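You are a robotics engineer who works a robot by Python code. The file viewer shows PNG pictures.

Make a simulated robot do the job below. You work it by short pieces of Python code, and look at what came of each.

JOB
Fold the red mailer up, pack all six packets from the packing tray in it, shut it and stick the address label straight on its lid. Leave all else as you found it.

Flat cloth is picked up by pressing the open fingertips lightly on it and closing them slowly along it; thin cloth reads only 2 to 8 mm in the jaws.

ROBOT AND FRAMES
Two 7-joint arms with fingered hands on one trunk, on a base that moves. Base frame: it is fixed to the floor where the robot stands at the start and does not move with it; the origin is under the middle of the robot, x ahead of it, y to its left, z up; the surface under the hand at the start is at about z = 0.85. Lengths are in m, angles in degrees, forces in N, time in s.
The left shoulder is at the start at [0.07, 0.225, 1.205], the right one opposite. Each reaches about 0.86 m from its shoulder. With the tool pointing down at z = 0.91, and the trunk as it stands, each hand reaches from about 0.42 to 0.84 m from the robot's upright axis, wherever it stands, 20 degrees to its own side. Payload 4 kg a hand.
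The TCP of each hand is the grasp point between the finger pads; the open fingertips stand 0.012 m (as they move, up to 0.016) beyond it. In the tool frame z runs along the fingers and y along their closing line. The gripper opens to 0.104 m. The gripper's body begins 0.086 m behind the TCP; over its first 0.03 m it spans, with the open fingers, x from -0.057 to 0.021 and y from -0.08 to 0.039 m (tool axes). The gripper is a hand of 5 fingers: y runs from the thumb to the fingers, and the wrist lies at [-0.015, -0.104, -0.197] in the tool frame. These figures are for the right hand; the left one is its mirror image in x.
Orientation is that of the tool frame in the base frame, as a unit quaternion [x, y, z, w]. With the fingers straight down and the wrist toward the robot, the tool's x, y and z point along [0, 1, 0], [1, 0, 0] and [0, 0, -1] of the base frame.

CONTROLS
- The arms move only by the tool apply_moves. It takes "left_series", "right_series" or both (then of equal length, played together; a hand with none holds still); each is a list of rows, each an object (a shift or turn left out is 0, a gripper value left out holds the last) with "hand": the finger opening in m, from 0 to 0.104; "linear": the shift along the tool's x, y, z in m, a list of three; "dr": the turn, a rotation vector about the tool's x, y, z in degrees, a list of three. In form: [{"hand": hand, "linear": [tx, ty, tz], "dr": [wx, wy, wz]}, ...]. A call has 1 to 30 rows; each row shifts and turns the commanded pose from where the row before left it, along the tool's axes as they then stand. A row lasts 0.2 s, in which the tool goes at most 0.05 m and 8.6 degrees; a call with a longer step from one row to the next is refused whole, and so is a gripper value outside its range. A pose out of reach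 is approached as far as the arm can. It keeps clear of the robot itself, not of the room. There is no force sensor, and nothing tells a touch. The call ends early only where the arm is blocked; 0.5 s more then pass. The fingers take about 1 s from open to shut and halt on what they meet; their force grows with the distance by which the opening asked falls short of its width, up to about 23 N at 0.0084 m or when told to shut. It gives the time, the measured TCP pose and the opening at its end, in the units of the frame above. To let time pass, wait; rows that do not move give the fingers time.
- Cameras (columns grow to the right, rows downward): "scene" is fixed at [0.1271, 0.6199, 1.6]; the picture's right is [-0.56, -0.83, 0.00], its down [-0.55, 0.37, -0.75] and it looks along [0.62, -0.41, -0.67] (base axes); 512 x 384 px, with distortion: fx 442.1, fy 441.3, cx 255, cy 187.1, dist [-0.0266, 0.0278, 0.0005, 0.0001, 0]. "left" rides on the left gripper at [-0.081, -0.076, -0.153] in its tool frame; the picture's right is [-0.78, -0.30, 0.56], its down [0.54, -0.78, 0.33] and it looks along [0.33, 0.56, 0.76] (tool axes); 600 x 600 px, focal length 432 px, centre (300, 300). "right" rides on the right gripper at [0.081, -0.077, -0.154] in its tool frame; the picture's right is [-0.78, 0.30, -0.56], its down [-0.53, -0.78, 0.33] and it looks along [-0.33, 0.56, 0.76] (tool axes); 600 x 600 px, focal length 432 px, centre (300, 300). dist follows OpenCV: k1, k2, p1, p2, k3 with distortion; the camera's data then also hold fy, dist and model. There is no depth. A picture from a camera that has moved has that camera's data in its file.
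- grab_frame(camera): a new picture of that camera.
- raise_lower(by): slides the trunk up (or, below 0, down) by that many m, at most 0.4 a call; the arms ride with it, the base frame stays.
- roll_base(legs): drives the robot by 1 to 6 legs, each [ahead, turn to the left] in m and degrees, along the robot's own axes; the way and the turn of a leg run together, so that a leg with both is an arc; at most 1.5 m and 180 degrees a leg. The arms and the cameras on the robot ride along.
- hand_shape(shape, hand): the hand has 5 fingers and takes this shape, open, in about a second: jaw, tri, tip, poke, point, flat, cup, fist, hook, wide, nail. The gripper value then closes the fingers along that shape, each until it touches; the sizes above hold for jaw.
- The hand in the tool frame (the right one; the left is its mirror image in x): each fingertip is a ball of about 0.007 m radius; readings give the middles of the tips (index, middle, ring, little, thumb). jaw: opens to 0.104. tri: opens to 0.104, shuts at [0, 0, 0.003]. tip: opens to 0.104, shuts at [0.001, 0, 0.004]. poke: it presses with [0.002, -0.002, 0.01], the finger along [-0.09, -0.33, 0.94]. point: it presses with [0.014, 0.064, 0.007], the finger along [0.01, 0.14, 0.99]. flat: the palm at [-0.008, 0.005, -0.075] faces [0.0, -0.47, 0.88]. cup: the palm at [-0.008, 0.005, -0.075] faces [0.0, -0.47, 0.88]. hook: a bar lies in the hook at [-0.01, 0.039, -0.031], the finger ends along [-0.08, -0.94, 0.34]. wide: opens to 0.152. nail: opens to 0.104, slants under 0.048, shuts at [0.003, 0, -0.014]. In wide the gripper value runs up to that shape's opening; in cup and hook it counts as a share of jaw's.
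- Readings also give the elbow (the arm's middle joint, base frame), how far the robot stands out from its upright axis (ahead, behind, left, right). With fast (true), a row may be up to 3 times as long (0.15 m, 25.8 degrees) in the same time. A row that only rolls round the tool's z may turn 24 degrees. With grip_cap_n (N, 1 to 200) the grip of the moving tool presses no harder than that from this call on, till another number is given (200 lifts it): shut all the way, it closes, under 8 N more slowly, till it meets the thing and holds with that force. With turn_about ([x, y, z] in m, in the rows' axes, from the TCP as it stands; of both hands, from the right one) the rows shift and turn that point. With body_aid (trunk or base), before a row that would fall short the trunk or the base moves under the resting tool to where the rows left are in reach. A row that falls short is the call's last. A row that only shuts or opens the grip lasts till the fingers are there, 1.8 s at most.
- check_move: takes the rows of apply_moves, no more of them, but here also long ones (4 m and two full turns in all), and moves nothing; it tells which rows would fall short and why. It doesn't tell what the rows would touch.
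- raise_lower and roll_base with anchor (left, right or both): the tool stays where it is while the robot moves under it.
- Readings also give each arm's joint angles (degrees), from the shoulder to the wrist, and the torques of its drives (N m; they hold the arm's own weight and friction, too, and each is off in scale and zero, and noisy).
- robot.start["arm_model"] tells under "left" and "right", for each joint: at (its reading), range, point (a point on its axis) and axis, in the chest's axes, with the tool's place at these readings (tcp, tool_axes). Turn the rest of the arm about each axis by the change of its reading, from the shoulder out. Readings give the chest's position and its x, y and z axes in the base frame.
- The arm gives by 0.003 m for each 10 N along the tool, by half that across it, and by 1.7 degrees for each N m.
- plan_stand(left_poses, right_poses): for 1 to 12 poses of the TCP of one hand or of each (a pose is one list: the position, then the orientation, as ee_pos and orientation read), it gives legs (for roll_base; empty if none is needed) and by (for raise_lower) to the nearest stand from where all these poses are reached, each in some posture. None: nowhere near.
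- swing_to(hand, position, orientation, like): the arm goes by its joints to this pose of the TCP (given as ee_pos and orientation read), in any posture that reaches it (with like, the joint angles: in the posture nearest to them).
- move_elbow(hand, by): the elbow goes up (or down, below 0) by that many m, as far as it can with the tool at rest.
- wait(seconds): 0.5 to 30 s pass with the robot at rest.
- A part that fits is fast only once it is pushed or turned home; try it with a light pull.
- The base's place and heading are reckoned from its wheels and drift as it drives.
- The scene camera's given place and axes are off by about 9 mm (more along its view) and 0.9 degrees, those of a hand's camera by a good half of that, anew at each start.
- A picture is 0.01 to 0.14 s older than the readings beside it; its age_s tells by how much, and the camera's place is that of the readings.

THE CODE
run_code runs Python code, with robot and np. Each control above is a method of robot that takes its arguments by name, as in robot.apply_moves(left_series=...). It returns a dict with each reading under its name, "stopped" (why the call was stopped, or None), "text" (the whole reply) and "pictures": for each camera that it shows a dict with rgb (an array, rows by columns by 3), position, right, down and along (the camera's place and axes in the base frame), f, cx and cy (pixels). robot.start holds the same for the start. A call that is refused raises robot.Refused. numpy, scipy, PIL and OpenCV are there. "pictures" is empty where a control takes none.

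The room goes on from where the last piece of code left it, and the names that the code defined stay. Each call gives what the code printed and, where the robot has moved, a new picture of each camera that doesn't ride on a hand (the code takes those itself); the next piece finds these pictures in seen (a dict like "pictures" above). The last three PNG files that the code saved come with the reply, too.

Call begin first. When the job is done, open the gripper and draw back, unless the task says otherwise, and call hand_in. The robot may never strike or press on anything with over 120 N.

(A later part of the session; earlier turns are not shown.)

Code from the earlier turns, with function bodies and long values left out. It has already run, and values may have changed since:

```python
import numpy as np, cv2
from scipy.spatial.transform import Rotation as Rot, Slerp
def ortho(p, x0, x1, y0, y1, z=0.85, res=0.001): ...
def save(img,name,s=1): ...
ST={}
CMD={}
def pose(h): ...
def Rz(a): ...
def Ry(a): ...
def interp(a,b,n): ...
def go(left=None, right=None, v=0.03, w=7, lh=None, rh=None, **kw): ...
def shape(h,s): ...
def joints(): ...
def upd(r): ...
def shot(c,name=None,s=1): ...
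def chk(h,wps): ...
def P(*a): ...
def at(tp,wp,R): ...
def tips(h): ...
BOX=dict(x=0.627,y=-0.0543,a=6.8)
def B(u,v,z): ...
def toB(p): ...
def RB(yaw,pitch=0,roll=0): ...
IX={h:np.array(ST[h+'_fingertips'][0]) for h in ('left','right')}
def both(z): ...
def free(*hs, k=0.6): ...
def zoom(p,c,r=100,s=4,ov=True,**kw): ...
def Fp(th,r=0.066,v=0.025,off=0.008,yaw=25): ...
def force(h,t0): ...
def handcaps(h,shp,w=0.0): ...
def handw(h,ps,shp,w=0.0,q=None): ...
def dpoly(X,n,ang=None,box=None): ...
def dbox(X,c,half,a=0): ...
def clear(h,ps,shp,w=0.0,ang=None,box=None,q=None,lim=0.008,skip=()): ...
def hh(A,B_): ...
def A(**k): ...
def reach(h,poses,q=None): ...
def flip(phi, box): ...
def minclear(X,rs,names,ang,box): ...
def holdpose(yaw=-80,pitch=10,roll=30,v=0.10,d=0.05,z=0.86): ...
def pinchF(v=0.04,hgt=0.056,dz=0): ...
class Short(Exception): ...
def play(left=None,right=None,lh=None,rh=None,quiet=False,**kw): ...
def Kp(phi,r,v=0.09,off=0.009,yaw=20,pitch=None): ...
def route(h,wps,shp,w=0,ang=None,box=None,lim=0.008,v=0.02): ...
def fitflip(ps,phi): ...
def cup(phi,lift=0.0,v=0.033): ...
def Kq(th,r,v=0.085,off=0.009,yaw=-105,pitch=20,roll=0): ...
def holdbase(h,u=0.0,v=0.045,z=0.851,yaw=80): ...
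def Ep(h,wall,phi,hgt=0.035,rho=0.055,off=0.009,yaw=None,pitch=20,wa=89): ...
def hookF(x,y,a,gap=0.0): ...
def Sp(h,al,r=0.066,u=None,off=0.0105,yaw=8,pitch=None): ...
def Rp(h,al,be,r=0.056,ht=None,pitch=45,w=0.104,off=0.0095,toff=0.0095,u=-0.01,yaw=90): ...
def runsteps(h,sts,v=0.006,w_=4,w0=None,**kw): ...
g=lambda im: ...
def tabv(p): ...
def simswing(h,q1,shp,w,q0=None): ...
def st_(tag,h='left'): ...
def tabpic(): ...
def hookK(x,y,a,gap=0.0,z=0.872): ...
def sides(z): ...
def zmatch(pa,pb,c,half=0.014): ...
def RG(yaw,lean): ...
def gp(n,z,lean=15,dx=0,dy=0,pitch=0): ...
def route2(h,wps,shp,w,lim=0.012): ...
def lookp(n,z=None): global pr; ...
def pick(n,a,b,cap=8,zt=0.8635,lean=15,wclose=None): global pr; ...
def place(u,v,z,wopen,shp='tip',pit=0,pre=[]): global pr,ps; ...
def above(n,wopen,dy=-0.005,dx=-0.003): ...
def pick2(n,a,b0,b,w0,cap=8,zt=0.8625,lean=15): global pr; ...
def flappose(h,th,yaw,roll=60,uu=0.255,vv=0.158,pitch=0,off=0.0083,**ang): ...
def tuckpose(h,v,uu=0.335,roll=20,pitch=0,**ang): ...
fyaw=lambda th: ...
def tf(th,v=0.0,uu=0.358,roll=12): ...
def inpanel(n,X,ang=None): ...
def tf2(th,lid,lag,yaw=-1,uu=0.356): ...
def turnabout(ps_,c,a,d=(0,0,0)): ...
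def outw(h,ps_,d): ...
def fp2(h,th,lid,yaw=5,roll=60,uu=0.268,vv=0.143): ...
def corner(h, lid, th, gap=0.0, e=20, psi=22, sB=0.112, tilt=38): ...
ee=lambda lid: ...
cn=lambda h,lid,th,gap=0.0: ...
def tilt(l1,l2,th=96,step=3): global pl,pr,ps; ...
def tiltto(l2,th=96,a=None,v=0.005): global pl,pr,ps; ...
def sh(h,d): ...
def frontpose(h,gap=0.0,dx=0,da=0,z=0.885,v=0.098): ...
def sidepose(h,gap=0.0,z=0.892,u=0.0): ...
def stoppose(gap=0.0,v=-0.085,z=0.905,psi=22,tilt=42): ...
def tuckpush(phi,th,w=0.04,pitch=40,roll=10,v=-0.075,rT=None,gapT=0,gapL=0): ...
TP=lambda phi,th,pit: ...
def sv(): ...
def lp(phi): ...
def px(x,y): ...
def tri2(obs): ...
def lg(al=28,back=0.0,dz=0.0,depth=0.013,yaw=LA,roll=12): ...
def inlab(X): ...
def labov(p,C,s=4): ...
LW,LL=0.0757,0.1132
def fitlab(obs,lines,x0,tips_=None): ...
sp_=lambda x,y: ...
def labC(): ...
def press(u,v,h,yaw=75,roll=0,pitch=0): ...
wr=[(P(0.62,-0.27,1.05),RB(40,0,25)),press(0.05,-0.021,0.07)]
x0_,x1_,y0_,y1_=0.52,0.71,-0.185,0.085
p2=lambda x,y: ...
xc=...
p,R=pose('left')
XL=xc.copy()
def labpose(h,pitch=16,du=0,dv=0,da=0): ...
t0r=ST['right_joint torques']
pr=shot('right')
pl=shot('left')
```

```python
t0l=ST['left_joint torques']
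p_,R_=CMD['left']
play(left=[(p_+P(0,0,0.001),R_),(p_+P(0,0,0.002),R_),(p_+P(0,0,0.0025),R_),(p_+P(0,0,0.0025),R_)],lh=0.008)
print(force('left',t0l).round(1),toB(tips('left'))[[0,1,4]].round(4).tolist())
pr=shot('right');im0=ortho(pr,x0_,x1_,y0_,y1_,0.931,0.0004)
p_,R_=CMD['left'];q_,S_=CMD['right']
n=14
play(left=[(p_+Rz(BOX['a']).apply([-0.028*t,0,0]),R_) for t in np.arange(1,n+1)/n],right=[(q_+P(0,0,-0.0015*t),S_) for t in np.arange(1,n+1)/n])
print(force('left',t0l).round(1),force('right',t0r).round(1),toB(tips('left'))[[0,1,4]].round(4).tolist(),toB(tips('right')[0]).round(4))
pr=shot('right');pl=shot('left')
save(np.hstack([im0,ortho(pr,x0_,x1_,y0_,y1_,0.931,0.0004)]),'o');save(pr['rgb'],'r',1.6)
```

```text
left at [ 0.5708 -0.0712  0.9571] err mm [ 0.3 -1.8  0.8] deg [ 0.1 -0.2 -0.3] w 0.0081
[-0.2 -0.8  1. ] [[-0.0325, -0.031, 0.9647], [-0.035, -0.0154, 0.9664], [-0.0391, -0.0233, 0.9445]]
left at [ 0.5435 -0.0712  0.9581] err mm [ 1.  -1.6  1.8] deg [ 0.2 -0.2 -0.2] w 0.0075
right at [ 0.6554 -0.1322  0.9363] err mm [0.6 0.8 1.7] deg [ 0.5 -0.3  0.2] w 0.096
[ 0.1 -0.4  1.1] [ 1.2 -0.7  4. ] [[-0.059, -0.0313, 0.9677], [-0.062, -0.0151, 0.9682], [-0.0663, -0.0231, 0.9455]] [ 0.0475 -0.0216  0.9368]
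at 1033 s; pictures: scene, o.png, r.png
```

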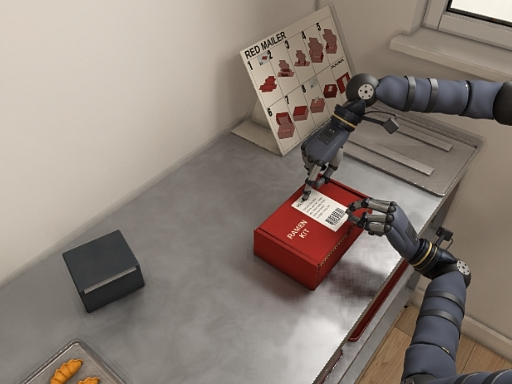

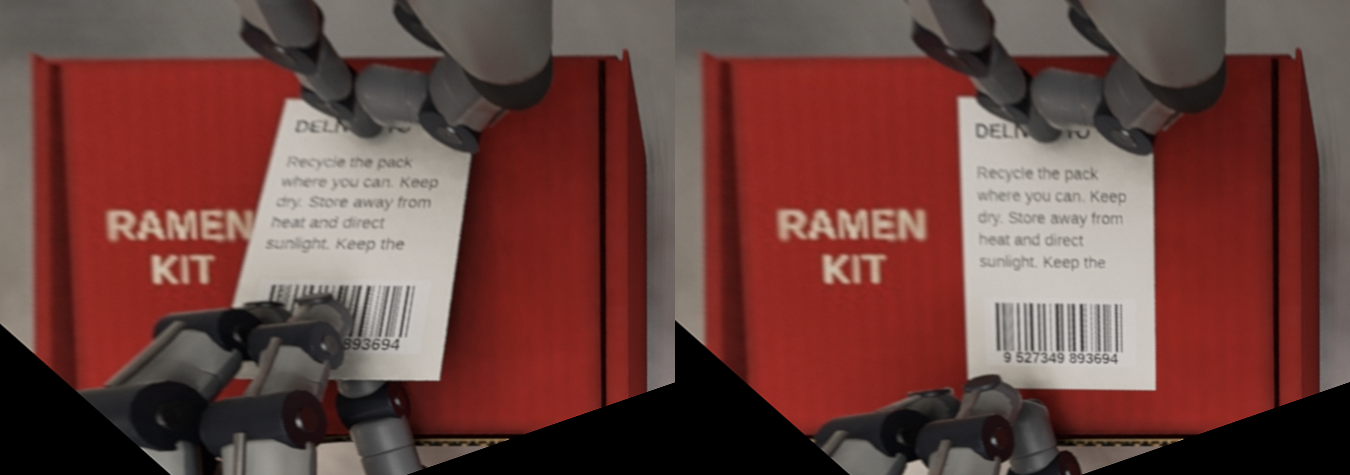

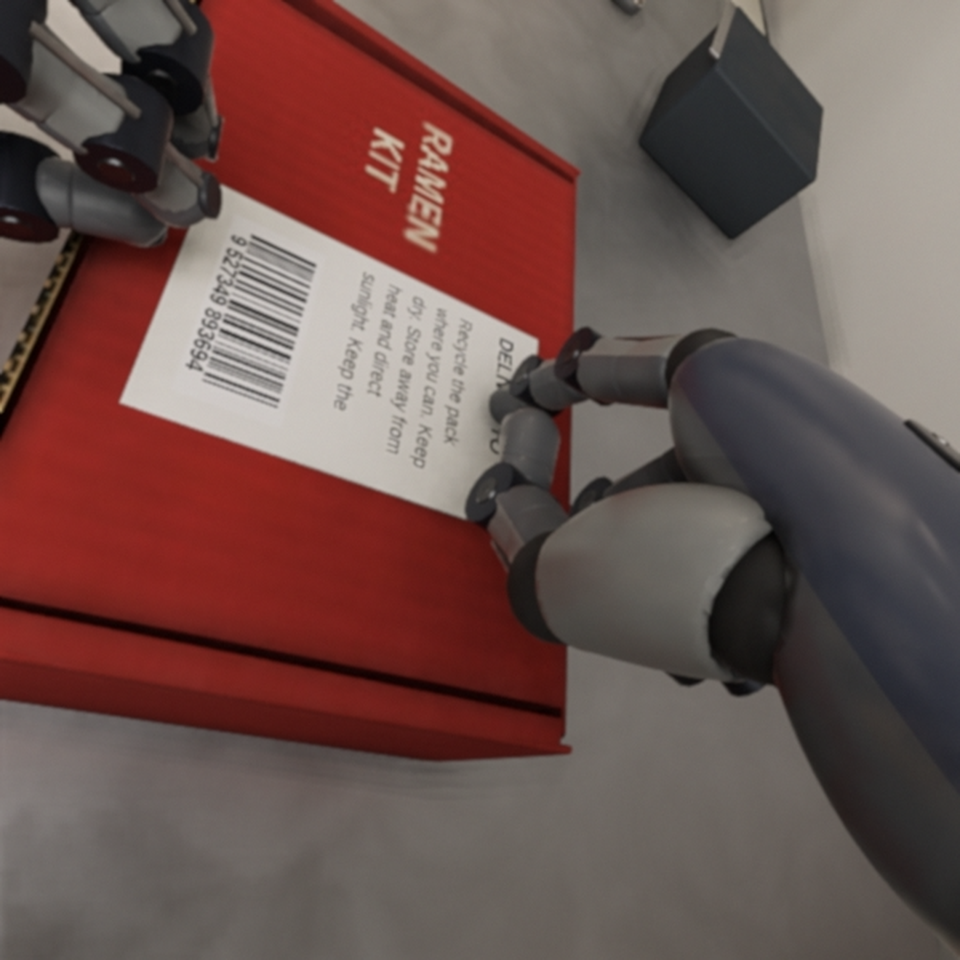

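```python
p_,R_=CMD['left']
wl=[(p_+P(-0.012,0,0.02),R_),(p_+P(-0.012,0.03,0.09),R_),(P(0.56,0.12,1.06),RB(0,45,-10)),(P(0.56,0.20,1.03),RB(-10,10,-35))]
route2('left',wl,'tri',0.008,lim=0.006)
go(left=wl,v=0.025,w=6,lh=0.04)
def dab(u,v,hd=-0.0055,hold=2):
    go(right=press(u,v,0.006),v=0.015,quiet=True)
    t0=ST['right_joint torques']
    play(right=interp(CMD['right'],press(u,v,hd),4)+[press(u,v,hd)]*hold,quiet=True)
    print((u,v),force('right',t0).round(1),toB(tips('right')[0]).round(4))
    go(right=press(u,v,0.006),v=0.006,quiet=True)
t0=t0r
go(right=press(0.047,-0.021,-0.0055),v=0.002);print(force('right',t0r).round(1))
go(right=press(0.047,-0.021,0.006),v=0.006,quiet=True)
dab(0.0,-0.021)
go(right=press(0.05,-0.021,0.07),v=0.02)
pr=shot('right');O1=ortho(pr,x0_,x1_,y0_,y1_,0.9305,0.00025);save(O1,'o')
pl=shot('left','l',1.6)
```

```text
0 [  9.  -5. -64.  85.  71.  74. -89.] e 0.0
1 [   8.   -1.  -61.  102.   76.   68. -102.] e 0.0
2 [  33.   47.  -58.  138.  159.   70. -102.] e 0.0
3 [ 84.  75. -99. 118.  80. -21.  44.] e 0.0
left left hand would fall short: row 4 (row 4: joint 5 at its end (1 is at the shoulder); short by 0.077 m and 43.0 degrees; another posture of the arm reaches the last pose; with body_aid the robot looks for a place from which the rows are in reach)
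Traceback (most recent call last):
  File "code190", line 4, in <module>
    go(left=wl,v=0.025,w=6,lh=0.04)
    ~~^^^^^^^^^^^^^^^^^^^^^^^^^^^^^
Short: not moved: left hand would fall short: row 13, 14, 15, 16, 17, 18 (row 13: joint 5 at its end (1 is at the shoulder); short by 0.004 m and 2.0 degrees; another posture of the arm reaches the last pose; with body_aid the robot looks for a place from which the rows are in reach)
left
at 1033 s; pictures: scene
```

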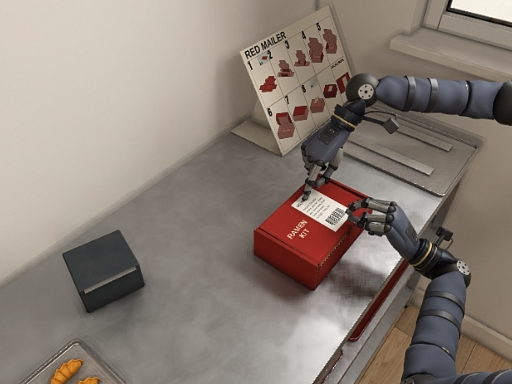

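```python
p_,R_=CMD['left']
wl=[(p_+P(-0.012,0,0.02),R_),(p_+P(-0.005,0.03,0.085),R_),(P(0.60,0.10,1.05),R_),(P(0.66,0.22,1.05),Rz(-9)*R_)]
print(chk('left',wl))
go(left=wl,v=0.025,w=6,lh=0.04);joints()
def dab(u,v,hd=-0.0055,hold=2):
    go(right=press(u,v,0.006),v=0.015,quiet=True)
    t0=ST['right_joint torques']
    play(right=interp(CMD['right'],press(u,v,hd),4)+[press(u,v,hd)]*hold,quiet=True)
    print((u,v),force('right',t0).round(1),toB(tips('right')[0]).round(4))
    go(right=press(u,v,0.006),v=0.006,quiet=True)
go(right=press(0.047,-0.021,-0.0055),v=0.002);print(force('right',t0r).round(1))
go(right=press(0.047,-0.021,0.006),v=0.006,quiet=True)
dab(0.0,-0.021)
go(right=press(0.05,-0.021,0.07),v=0.02)
pr=shot('right');O1=ortho(pr,x0_,x1_,y0_,y1_,0.9305,0.00025);save(O1,'o')
```

```text
every row is in reach
left at [0.6598 0.2187 1.0524] err mm [-0.2 -1.3  2.4] deg [ 0.2 -0.4 -0.1] w 0.0389
L [36.6, 49.6, -69.6, 107.4, 108.3, 65.8, -66.9] elb [0.2607 0.4663 1.0656]
R [64.2, 35.4, -66.2, 74.5, 93.9, -64.4, -46.6] elb [ 0.3764 -0.3961  1.1293]
right at [ 0.6553 -0.1333  0.9349] err mm [ 0.6 -0.3  3.3] deg [ 0.6 -0.4  0.2] w 0.0003
[ 0.1 -2.8  7.9]
(0.0, -0.021) [1.6 0.6 2.9] [-0.0003 -0.0215  0.9342]
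right at [ 0.6579 -0.134   1.0061] err mm [ 0.2 -1.  -1. ] deg [-0.1 -0.1  0.2] w 0.096
at 1043 s; pictures: scene, o.png
```

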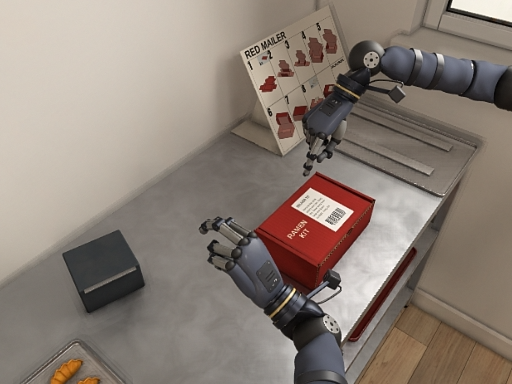

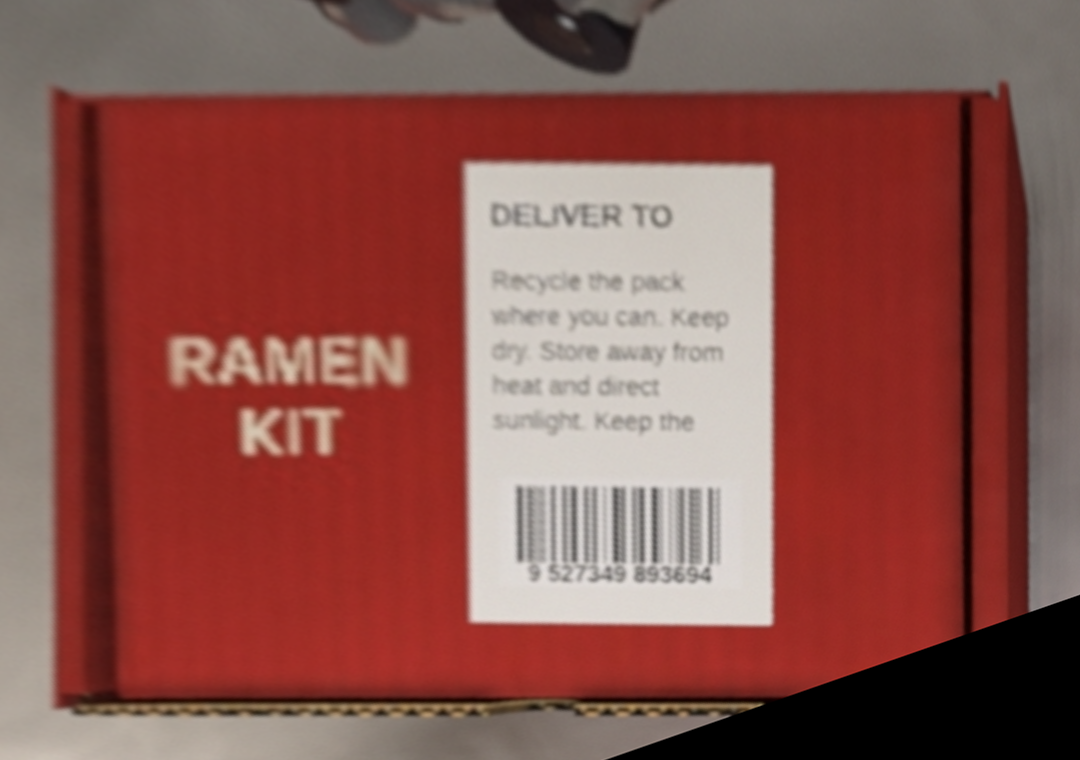

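```python
hd=lambda u,d=0.0055:-d-(0.047-u)*0.04
go(right=press(0.0,-0.0225,0.012),v=0.015,quiet=True);free('right')
dab(0.0,-0.0225,hd(0.0),4)
for u,v in ((0.046,0.005),(0.046,-0.05),(0.0,-0.05),(0.0,0.005)): dab(u,v,hd(u),3)
dab(-0.044,-0.0225,hd(-0.044),3)
go(right=press(0.05,-0.021,0.07),v=0.02)
pr=shot('right');O2=ortho(pr,x0_,x1_,y0_,y1_,0.9305,0.00025);save(O2,'o')
```

```text
(0.0, -0.0225) [ 0.6 -1.7  5.1] [-0.0001 -0.0245  0.9342]
(0.046, 0.005) [ 0.5 -1.3  5.9] [0.046  0.0037 0.9357]
(0.046, -0.05) [-2.7 -1.   6.5] [ 0.0459 -0.0497  0.9376]
(0.0, -0.05) [-0.3 -1.2  6.8] [ 0.0009 -0.0514  0.9336]
(0.0, 0.005) [-2.7 -2.1  6.4] [0.0002 0.0051 0.9345]
(-0.044, -0.0225) [3.5 1.9 4.3] [-0.0421 -0.0233  0.932 ]
right at [ 0.6586 -0.1328  1.0078] err mm [0.8 0.2 0.7] deg [0.3 0.  0.3] w 0.0002
at 1069 s; pictures: scene, o.png
```

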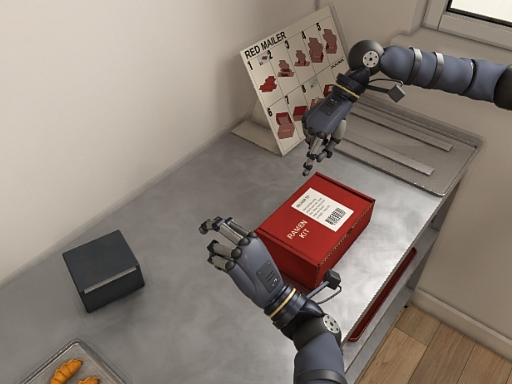

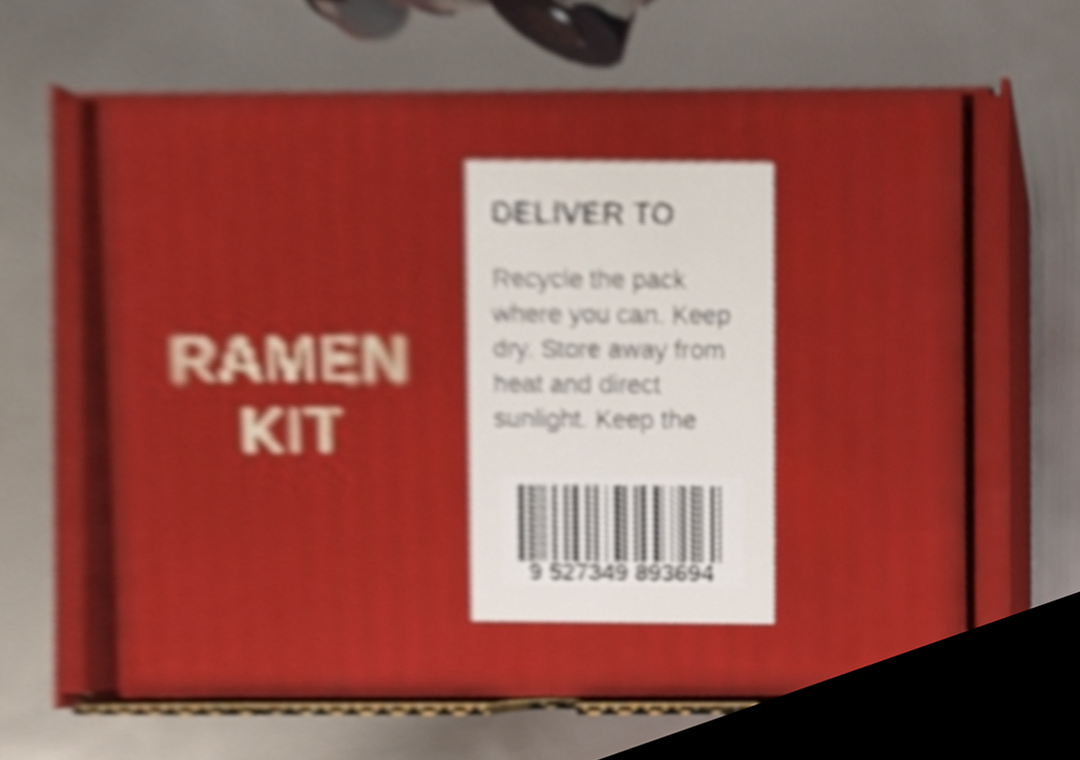

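```python
go(right=press(-0.044,0.005,0.015),v=0.015,quiet=True);free('right')
for u,v in ((-0.044,0.005),(-0.044,-0.05)): dab(u,v,hd(u,0.007),3)
go(right=press(0.0,-0.0225,0.006),v=0.015,quiet=True);t0=ST['right_joint torques']
go(right=press(0.0,-0.0225,hd(0,0.008)),v=0.003);print(force('right',t0).round(1))
go(right=press(0.0,-0.0125,hd(0,0.008)),v=0.002);print(force('right',t0).round(1),toB(tips('right')[0]).round(4))
go(right=press(0.0,-0.0125,0.008),v=0.004,quiet=True)
go(right=press(0.05,-0.021,0.07),v=0.02)
pr=shot('right');O3=ortho(pr,x0_,x1_,y0_,y1_,0.9305,0.00025);save(O3,'o')
def meas(O):
    w=(O.min(2)>140).astype(np.uint8);n,l,st,c=cv2.connectedComponentsWithStats(w)
    k=l[590,750];cs=cv2.findContours((l==k).astype(np.uint8),cv2.RETR_EXTERNAL,cv2.CHAIN_APPROX_NONE)[0];r=cv2.minAreaRect(max(cs,key=len))
    t=(O[320:470,150:430].min(2)>120);yy,xx=np.nonzero(t)
    return np.round(r[0],1),np.round(r[1]),round(r[2],2),'label minus print',np.round(np.array(r[0])-[xx.mean()+150,yy.mean()+320],1)
for O in (O1,O2,O3): print(meas(O))
```

```text
(-0.044, 0.005) [-0.6 -1.1  6.4] [-0.044   0.0061  0.9334]
(-0.044, -0.05) [0.2 0.2 7.6] [-0.0441 -0.0508  0.933 ]
right at [ 0.6068 -0.135   0.9313] err mm [-1.  -0.3  4.1] deg [ 1.  -0.2  0.2] w 0.0001
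[-0.1 -1.4  8.7]
right at [ 0.6089 -0.1264  0.9342] err mm [ 1.2 -1.6  7. ] deg [ 1.6 -0.3  0.2] w 0.0959
[-1.9 -4.6 11.3] [ 0.0005 -0.0159  0.9365]
right at [ 0.6582 -0.133   1.0072] err mm [0.4 0.  0.1] deg [ 0.1 -0.   0.3] w 0.0002
(array([619.1, 394. ]), array([463., 305.]), 89.8, 'label minus print', array([332.9,  15. ]))
(array([620.1, 391.5]), array([464., 307.]), 89.84, 'label minus print', array([332.9,  14.5]))
(array([617.8, 396. ]), array([463., 306.]), 89.79, 'label minus print', array([332.4,  15.6]))
at 1086 s; pictures: scene, o.png
```

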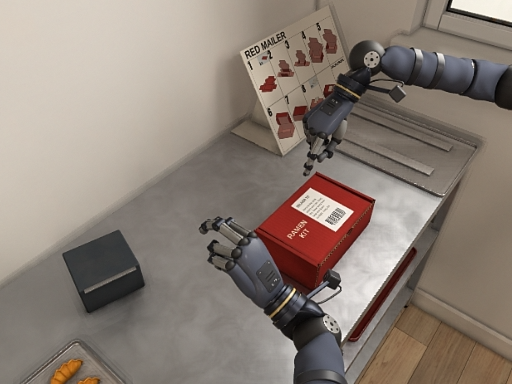

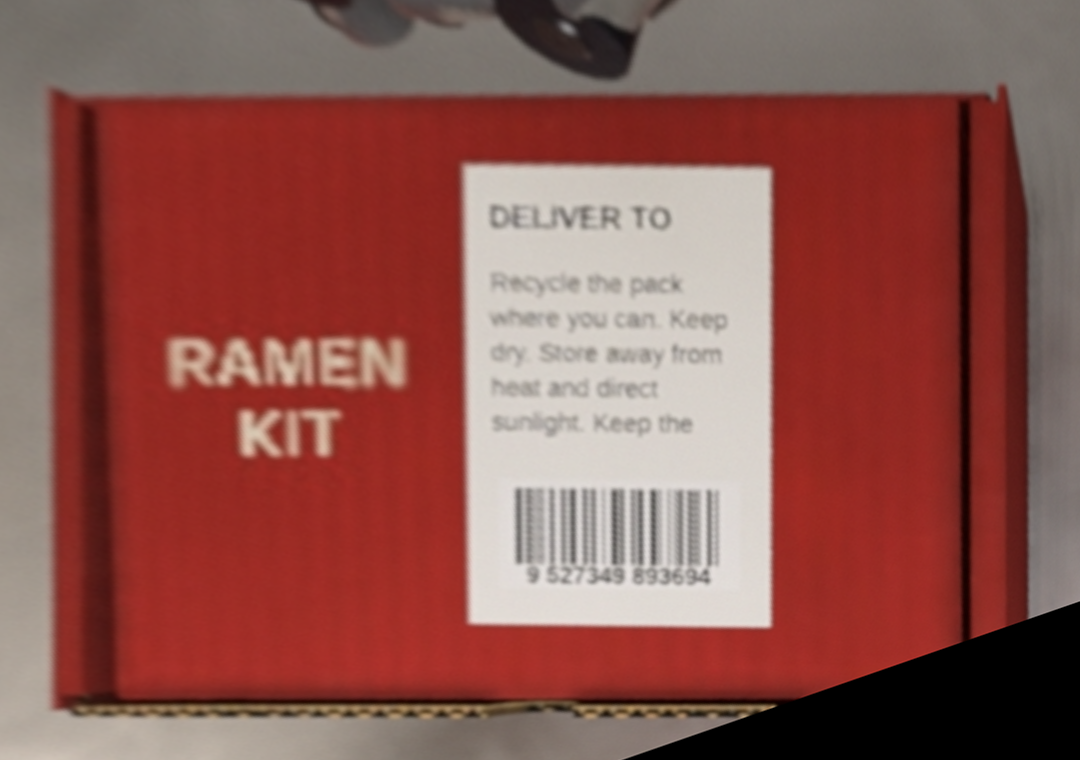

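```python
go(right=press(0.046,0.004,0.012),v=0.015,quiet=True);free('right')
for v,(u1,u2) in ((0.004,(0.046,-0.044)),(-0.0225,(-0.044,0.046)),(-0.049,(0.046,-0.044))):
    go(right=press(u1,v,0.006),v=0.012,quiet=True);t0=ST['right_joint torques']
    go(right=press(u1,v,hd(u1,0.008)),v=0.003,quiet=True);f1=force('right',t0).round(1)
    go(right=press(u2,v,hd(u2,0.008)),v=0.005,quiet=True);print(v,f1,force('right',t0).round(1),toB(tips('right')[0]).round(4))
    go(right=press(u2,v,0.006),v=0.005,quiet=True)
go(right=press(0.05,-0.021,0.07),v=0.02)
pr=shot('right');O4=ortho(pr,x0_,x1_,y0_,y1_,0.9305,0.00025);save(O4,'o');print(meas(O4))
```

```text
0.004 [-2.5 -1.7  7.3] [ 3.7  0.1 13.4] [-0.0397  0.0054  0.933 ]
-0.0225 [ 2.  -0.2  8.5] [-3.7 -0.3  4.5] [ 0.0447 -0.0239  0.9352]
-0.049 [1.6 0.6 5.6] [6.5 3.6 9.9] [-0.0417 -0.0471  0.9331]
right at [ 0.6558 -0.1332  1.008 ] err mm [-2.  -0.2  0.9] deg [ 0.1  0.2 -0.1] w 0.0959
(array([613.5, 392. ]), array([462., 307.]), 90.0, 'label minus print', array([333.8,  14.7]))
at 1112 s; pictures: scene, o.png
```

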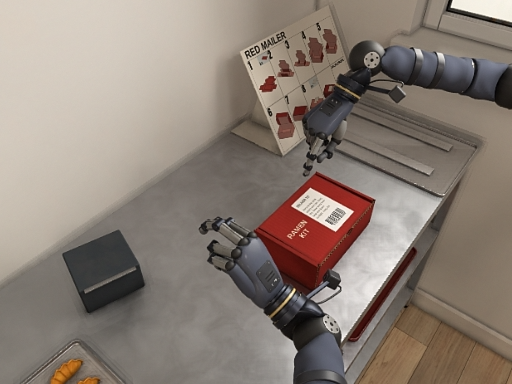

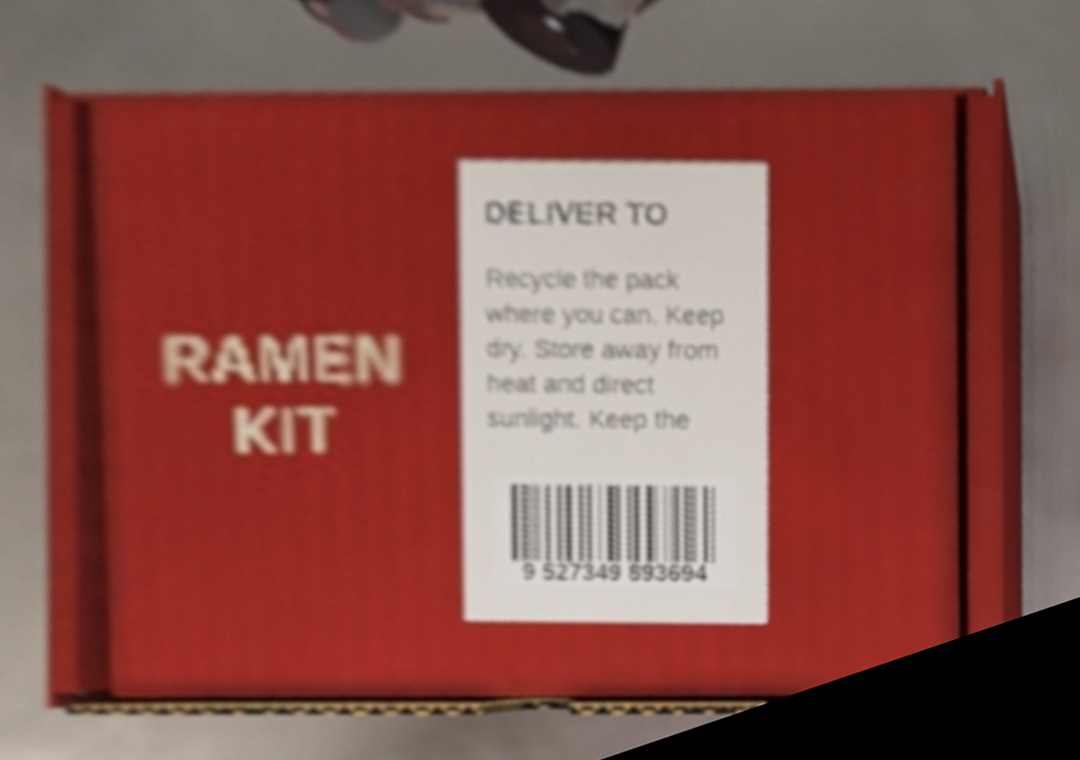

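```python
wr=[press(0.03,-0.05,0.13),(P(0.56,-0.27,1.10),RB(30,5,10)),(P(0.50,-0.34,1.12),RB(0,10,10))]
route2('right',wr,'point',0)
go(right=wr,v=0.03,w=7)
p_,R_=CMD['left'];wl=[(P(0.62,0.33,1.12),R_)]
print(chk('left',wl));go(left=wl,v=0.03)
shape('right','jaw');shape('left','jaw')
upd(robot.apply_moves(left_series=[{'hand':0.104}]*2,right_series=[{'hand':0.104}]*2,grip_cap_n=200))
psA=shot('scene')
upd(robot.wait(seconds=30))
ps=shot('scene');pr=shot('right');pl=shot('left')
s0=robot.start['pictures']['scene']['rgb']
save(np.hstack([s0,ps['rgb']]),'s',1.6)
save(np.hstack([psA['rgb'][160:300,240:390],ps['rgb'][160:300,240:390]]),'z',5)
save(pr['rgb'],'r',1.6)
print(ST['left_gripper_width'],ST['right_gripper_width'],pose('left')[0],pose('right')[0])
```

```text
0 [ 76.  42. -63.  83. 100. -76. -38.] e 0.0
1 [ 65.  74. -53. 112.  93. -61.   9.] e 0.0
2 [ 58.  99. -50. 132.  75. -50.  46.] e 0.0
right every row is in reach
right at [ 0.499  -0.3398  1.1224] err mm [-1.   0.2  2.4] deg [ 0.4 -0.1 -0.3] w 0.0959
every row is in reach
left at [0.6198 0.3281 1.123 ] err mm [-0.2 -1.9  3. ] deg [ 0.2 -0.2 -0.1] w 0.0389
0.1038 0.0967 [0.6204 0.3281 1.1231] [ 0.4989 -0.3405  1.122 ]
at 1150 s; pictures: scene, s.png, z.png, r.png
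```

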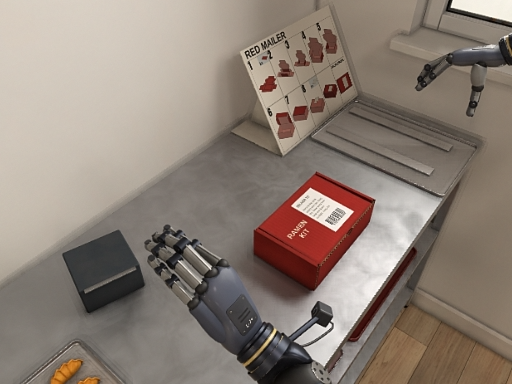

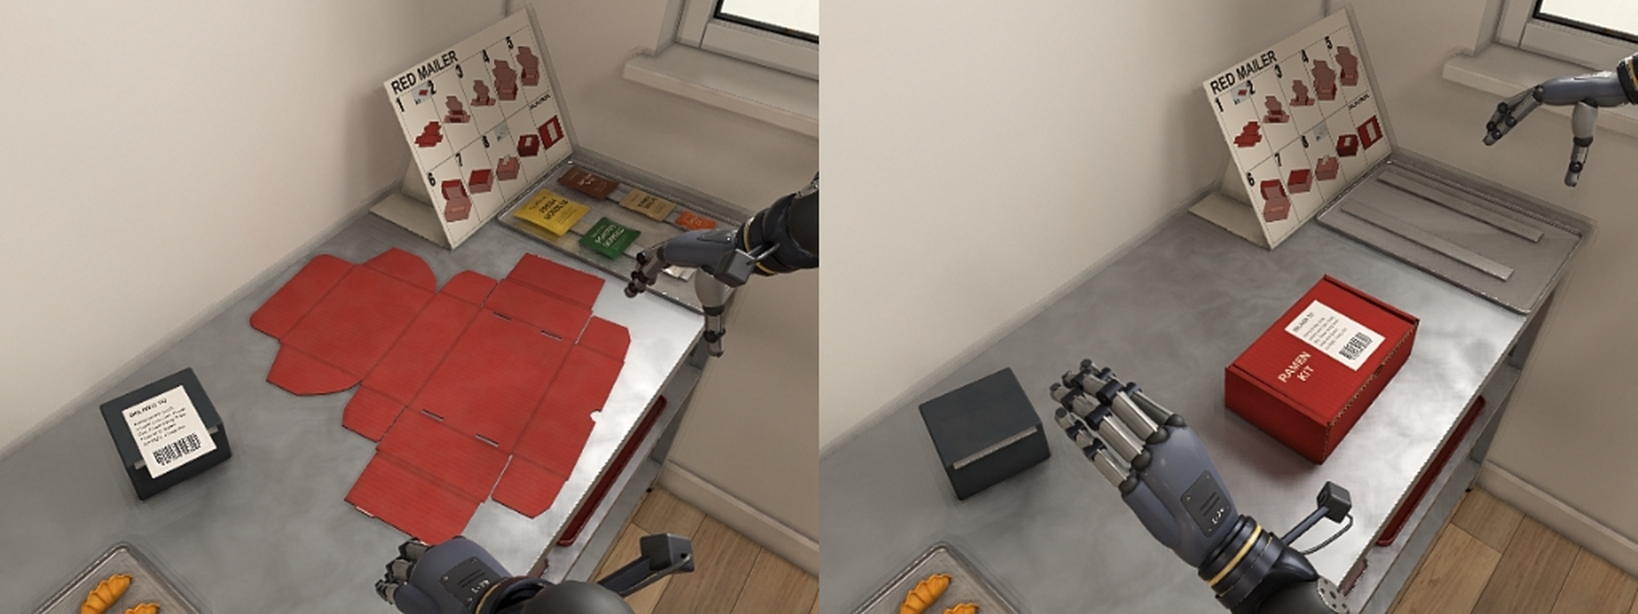

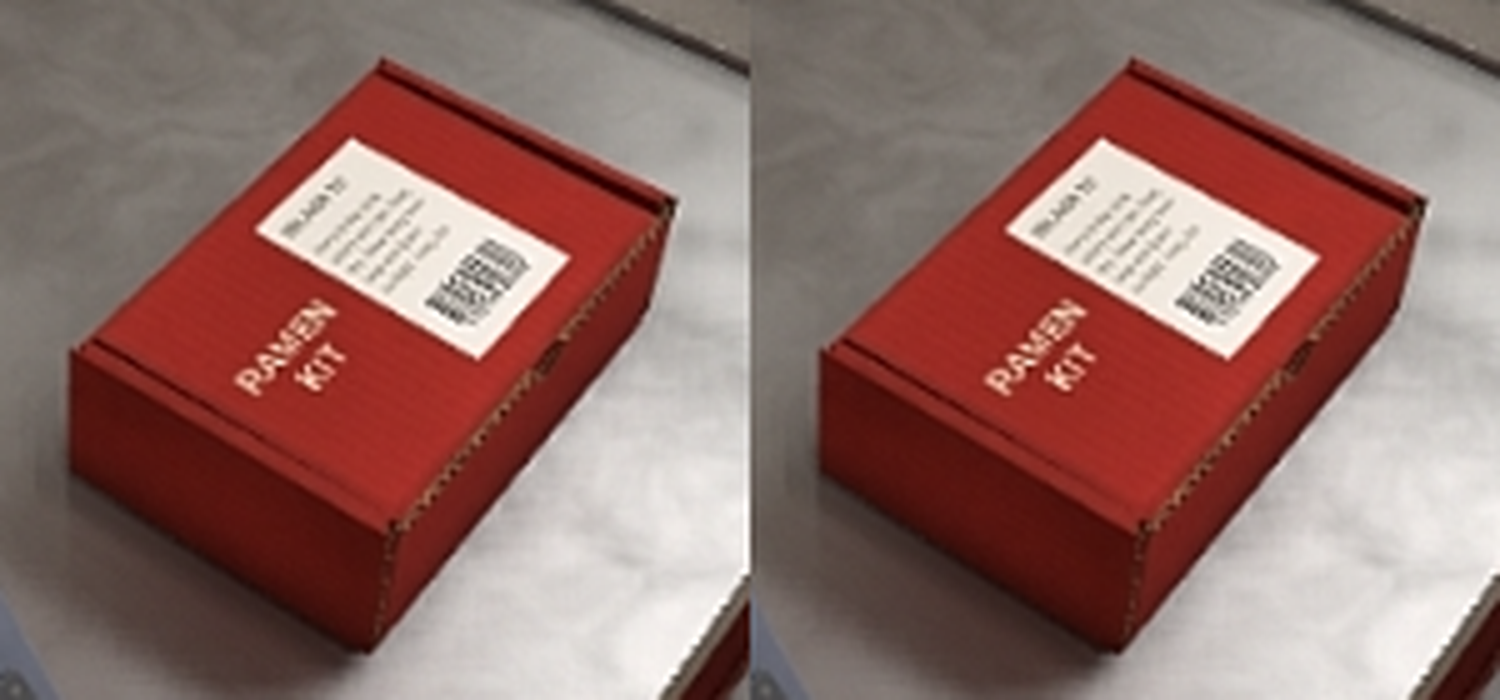

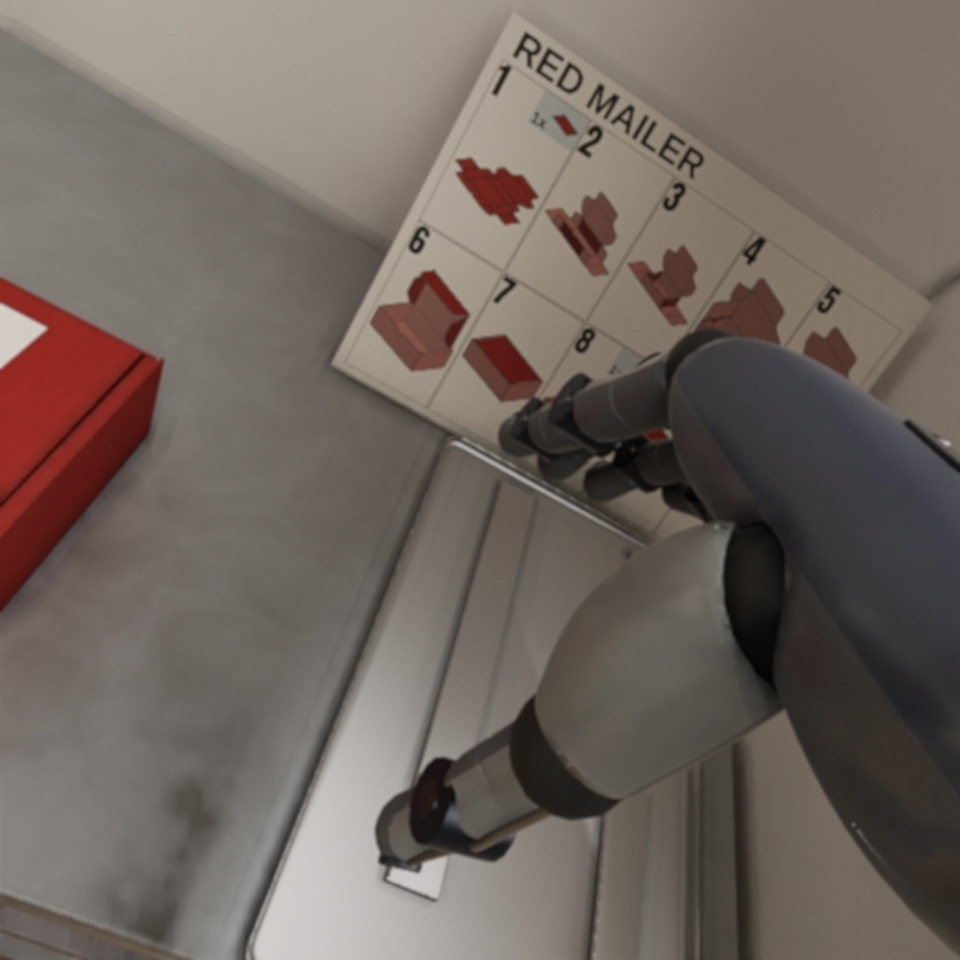

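Request:
hand_in()

```text
Handed in.
```

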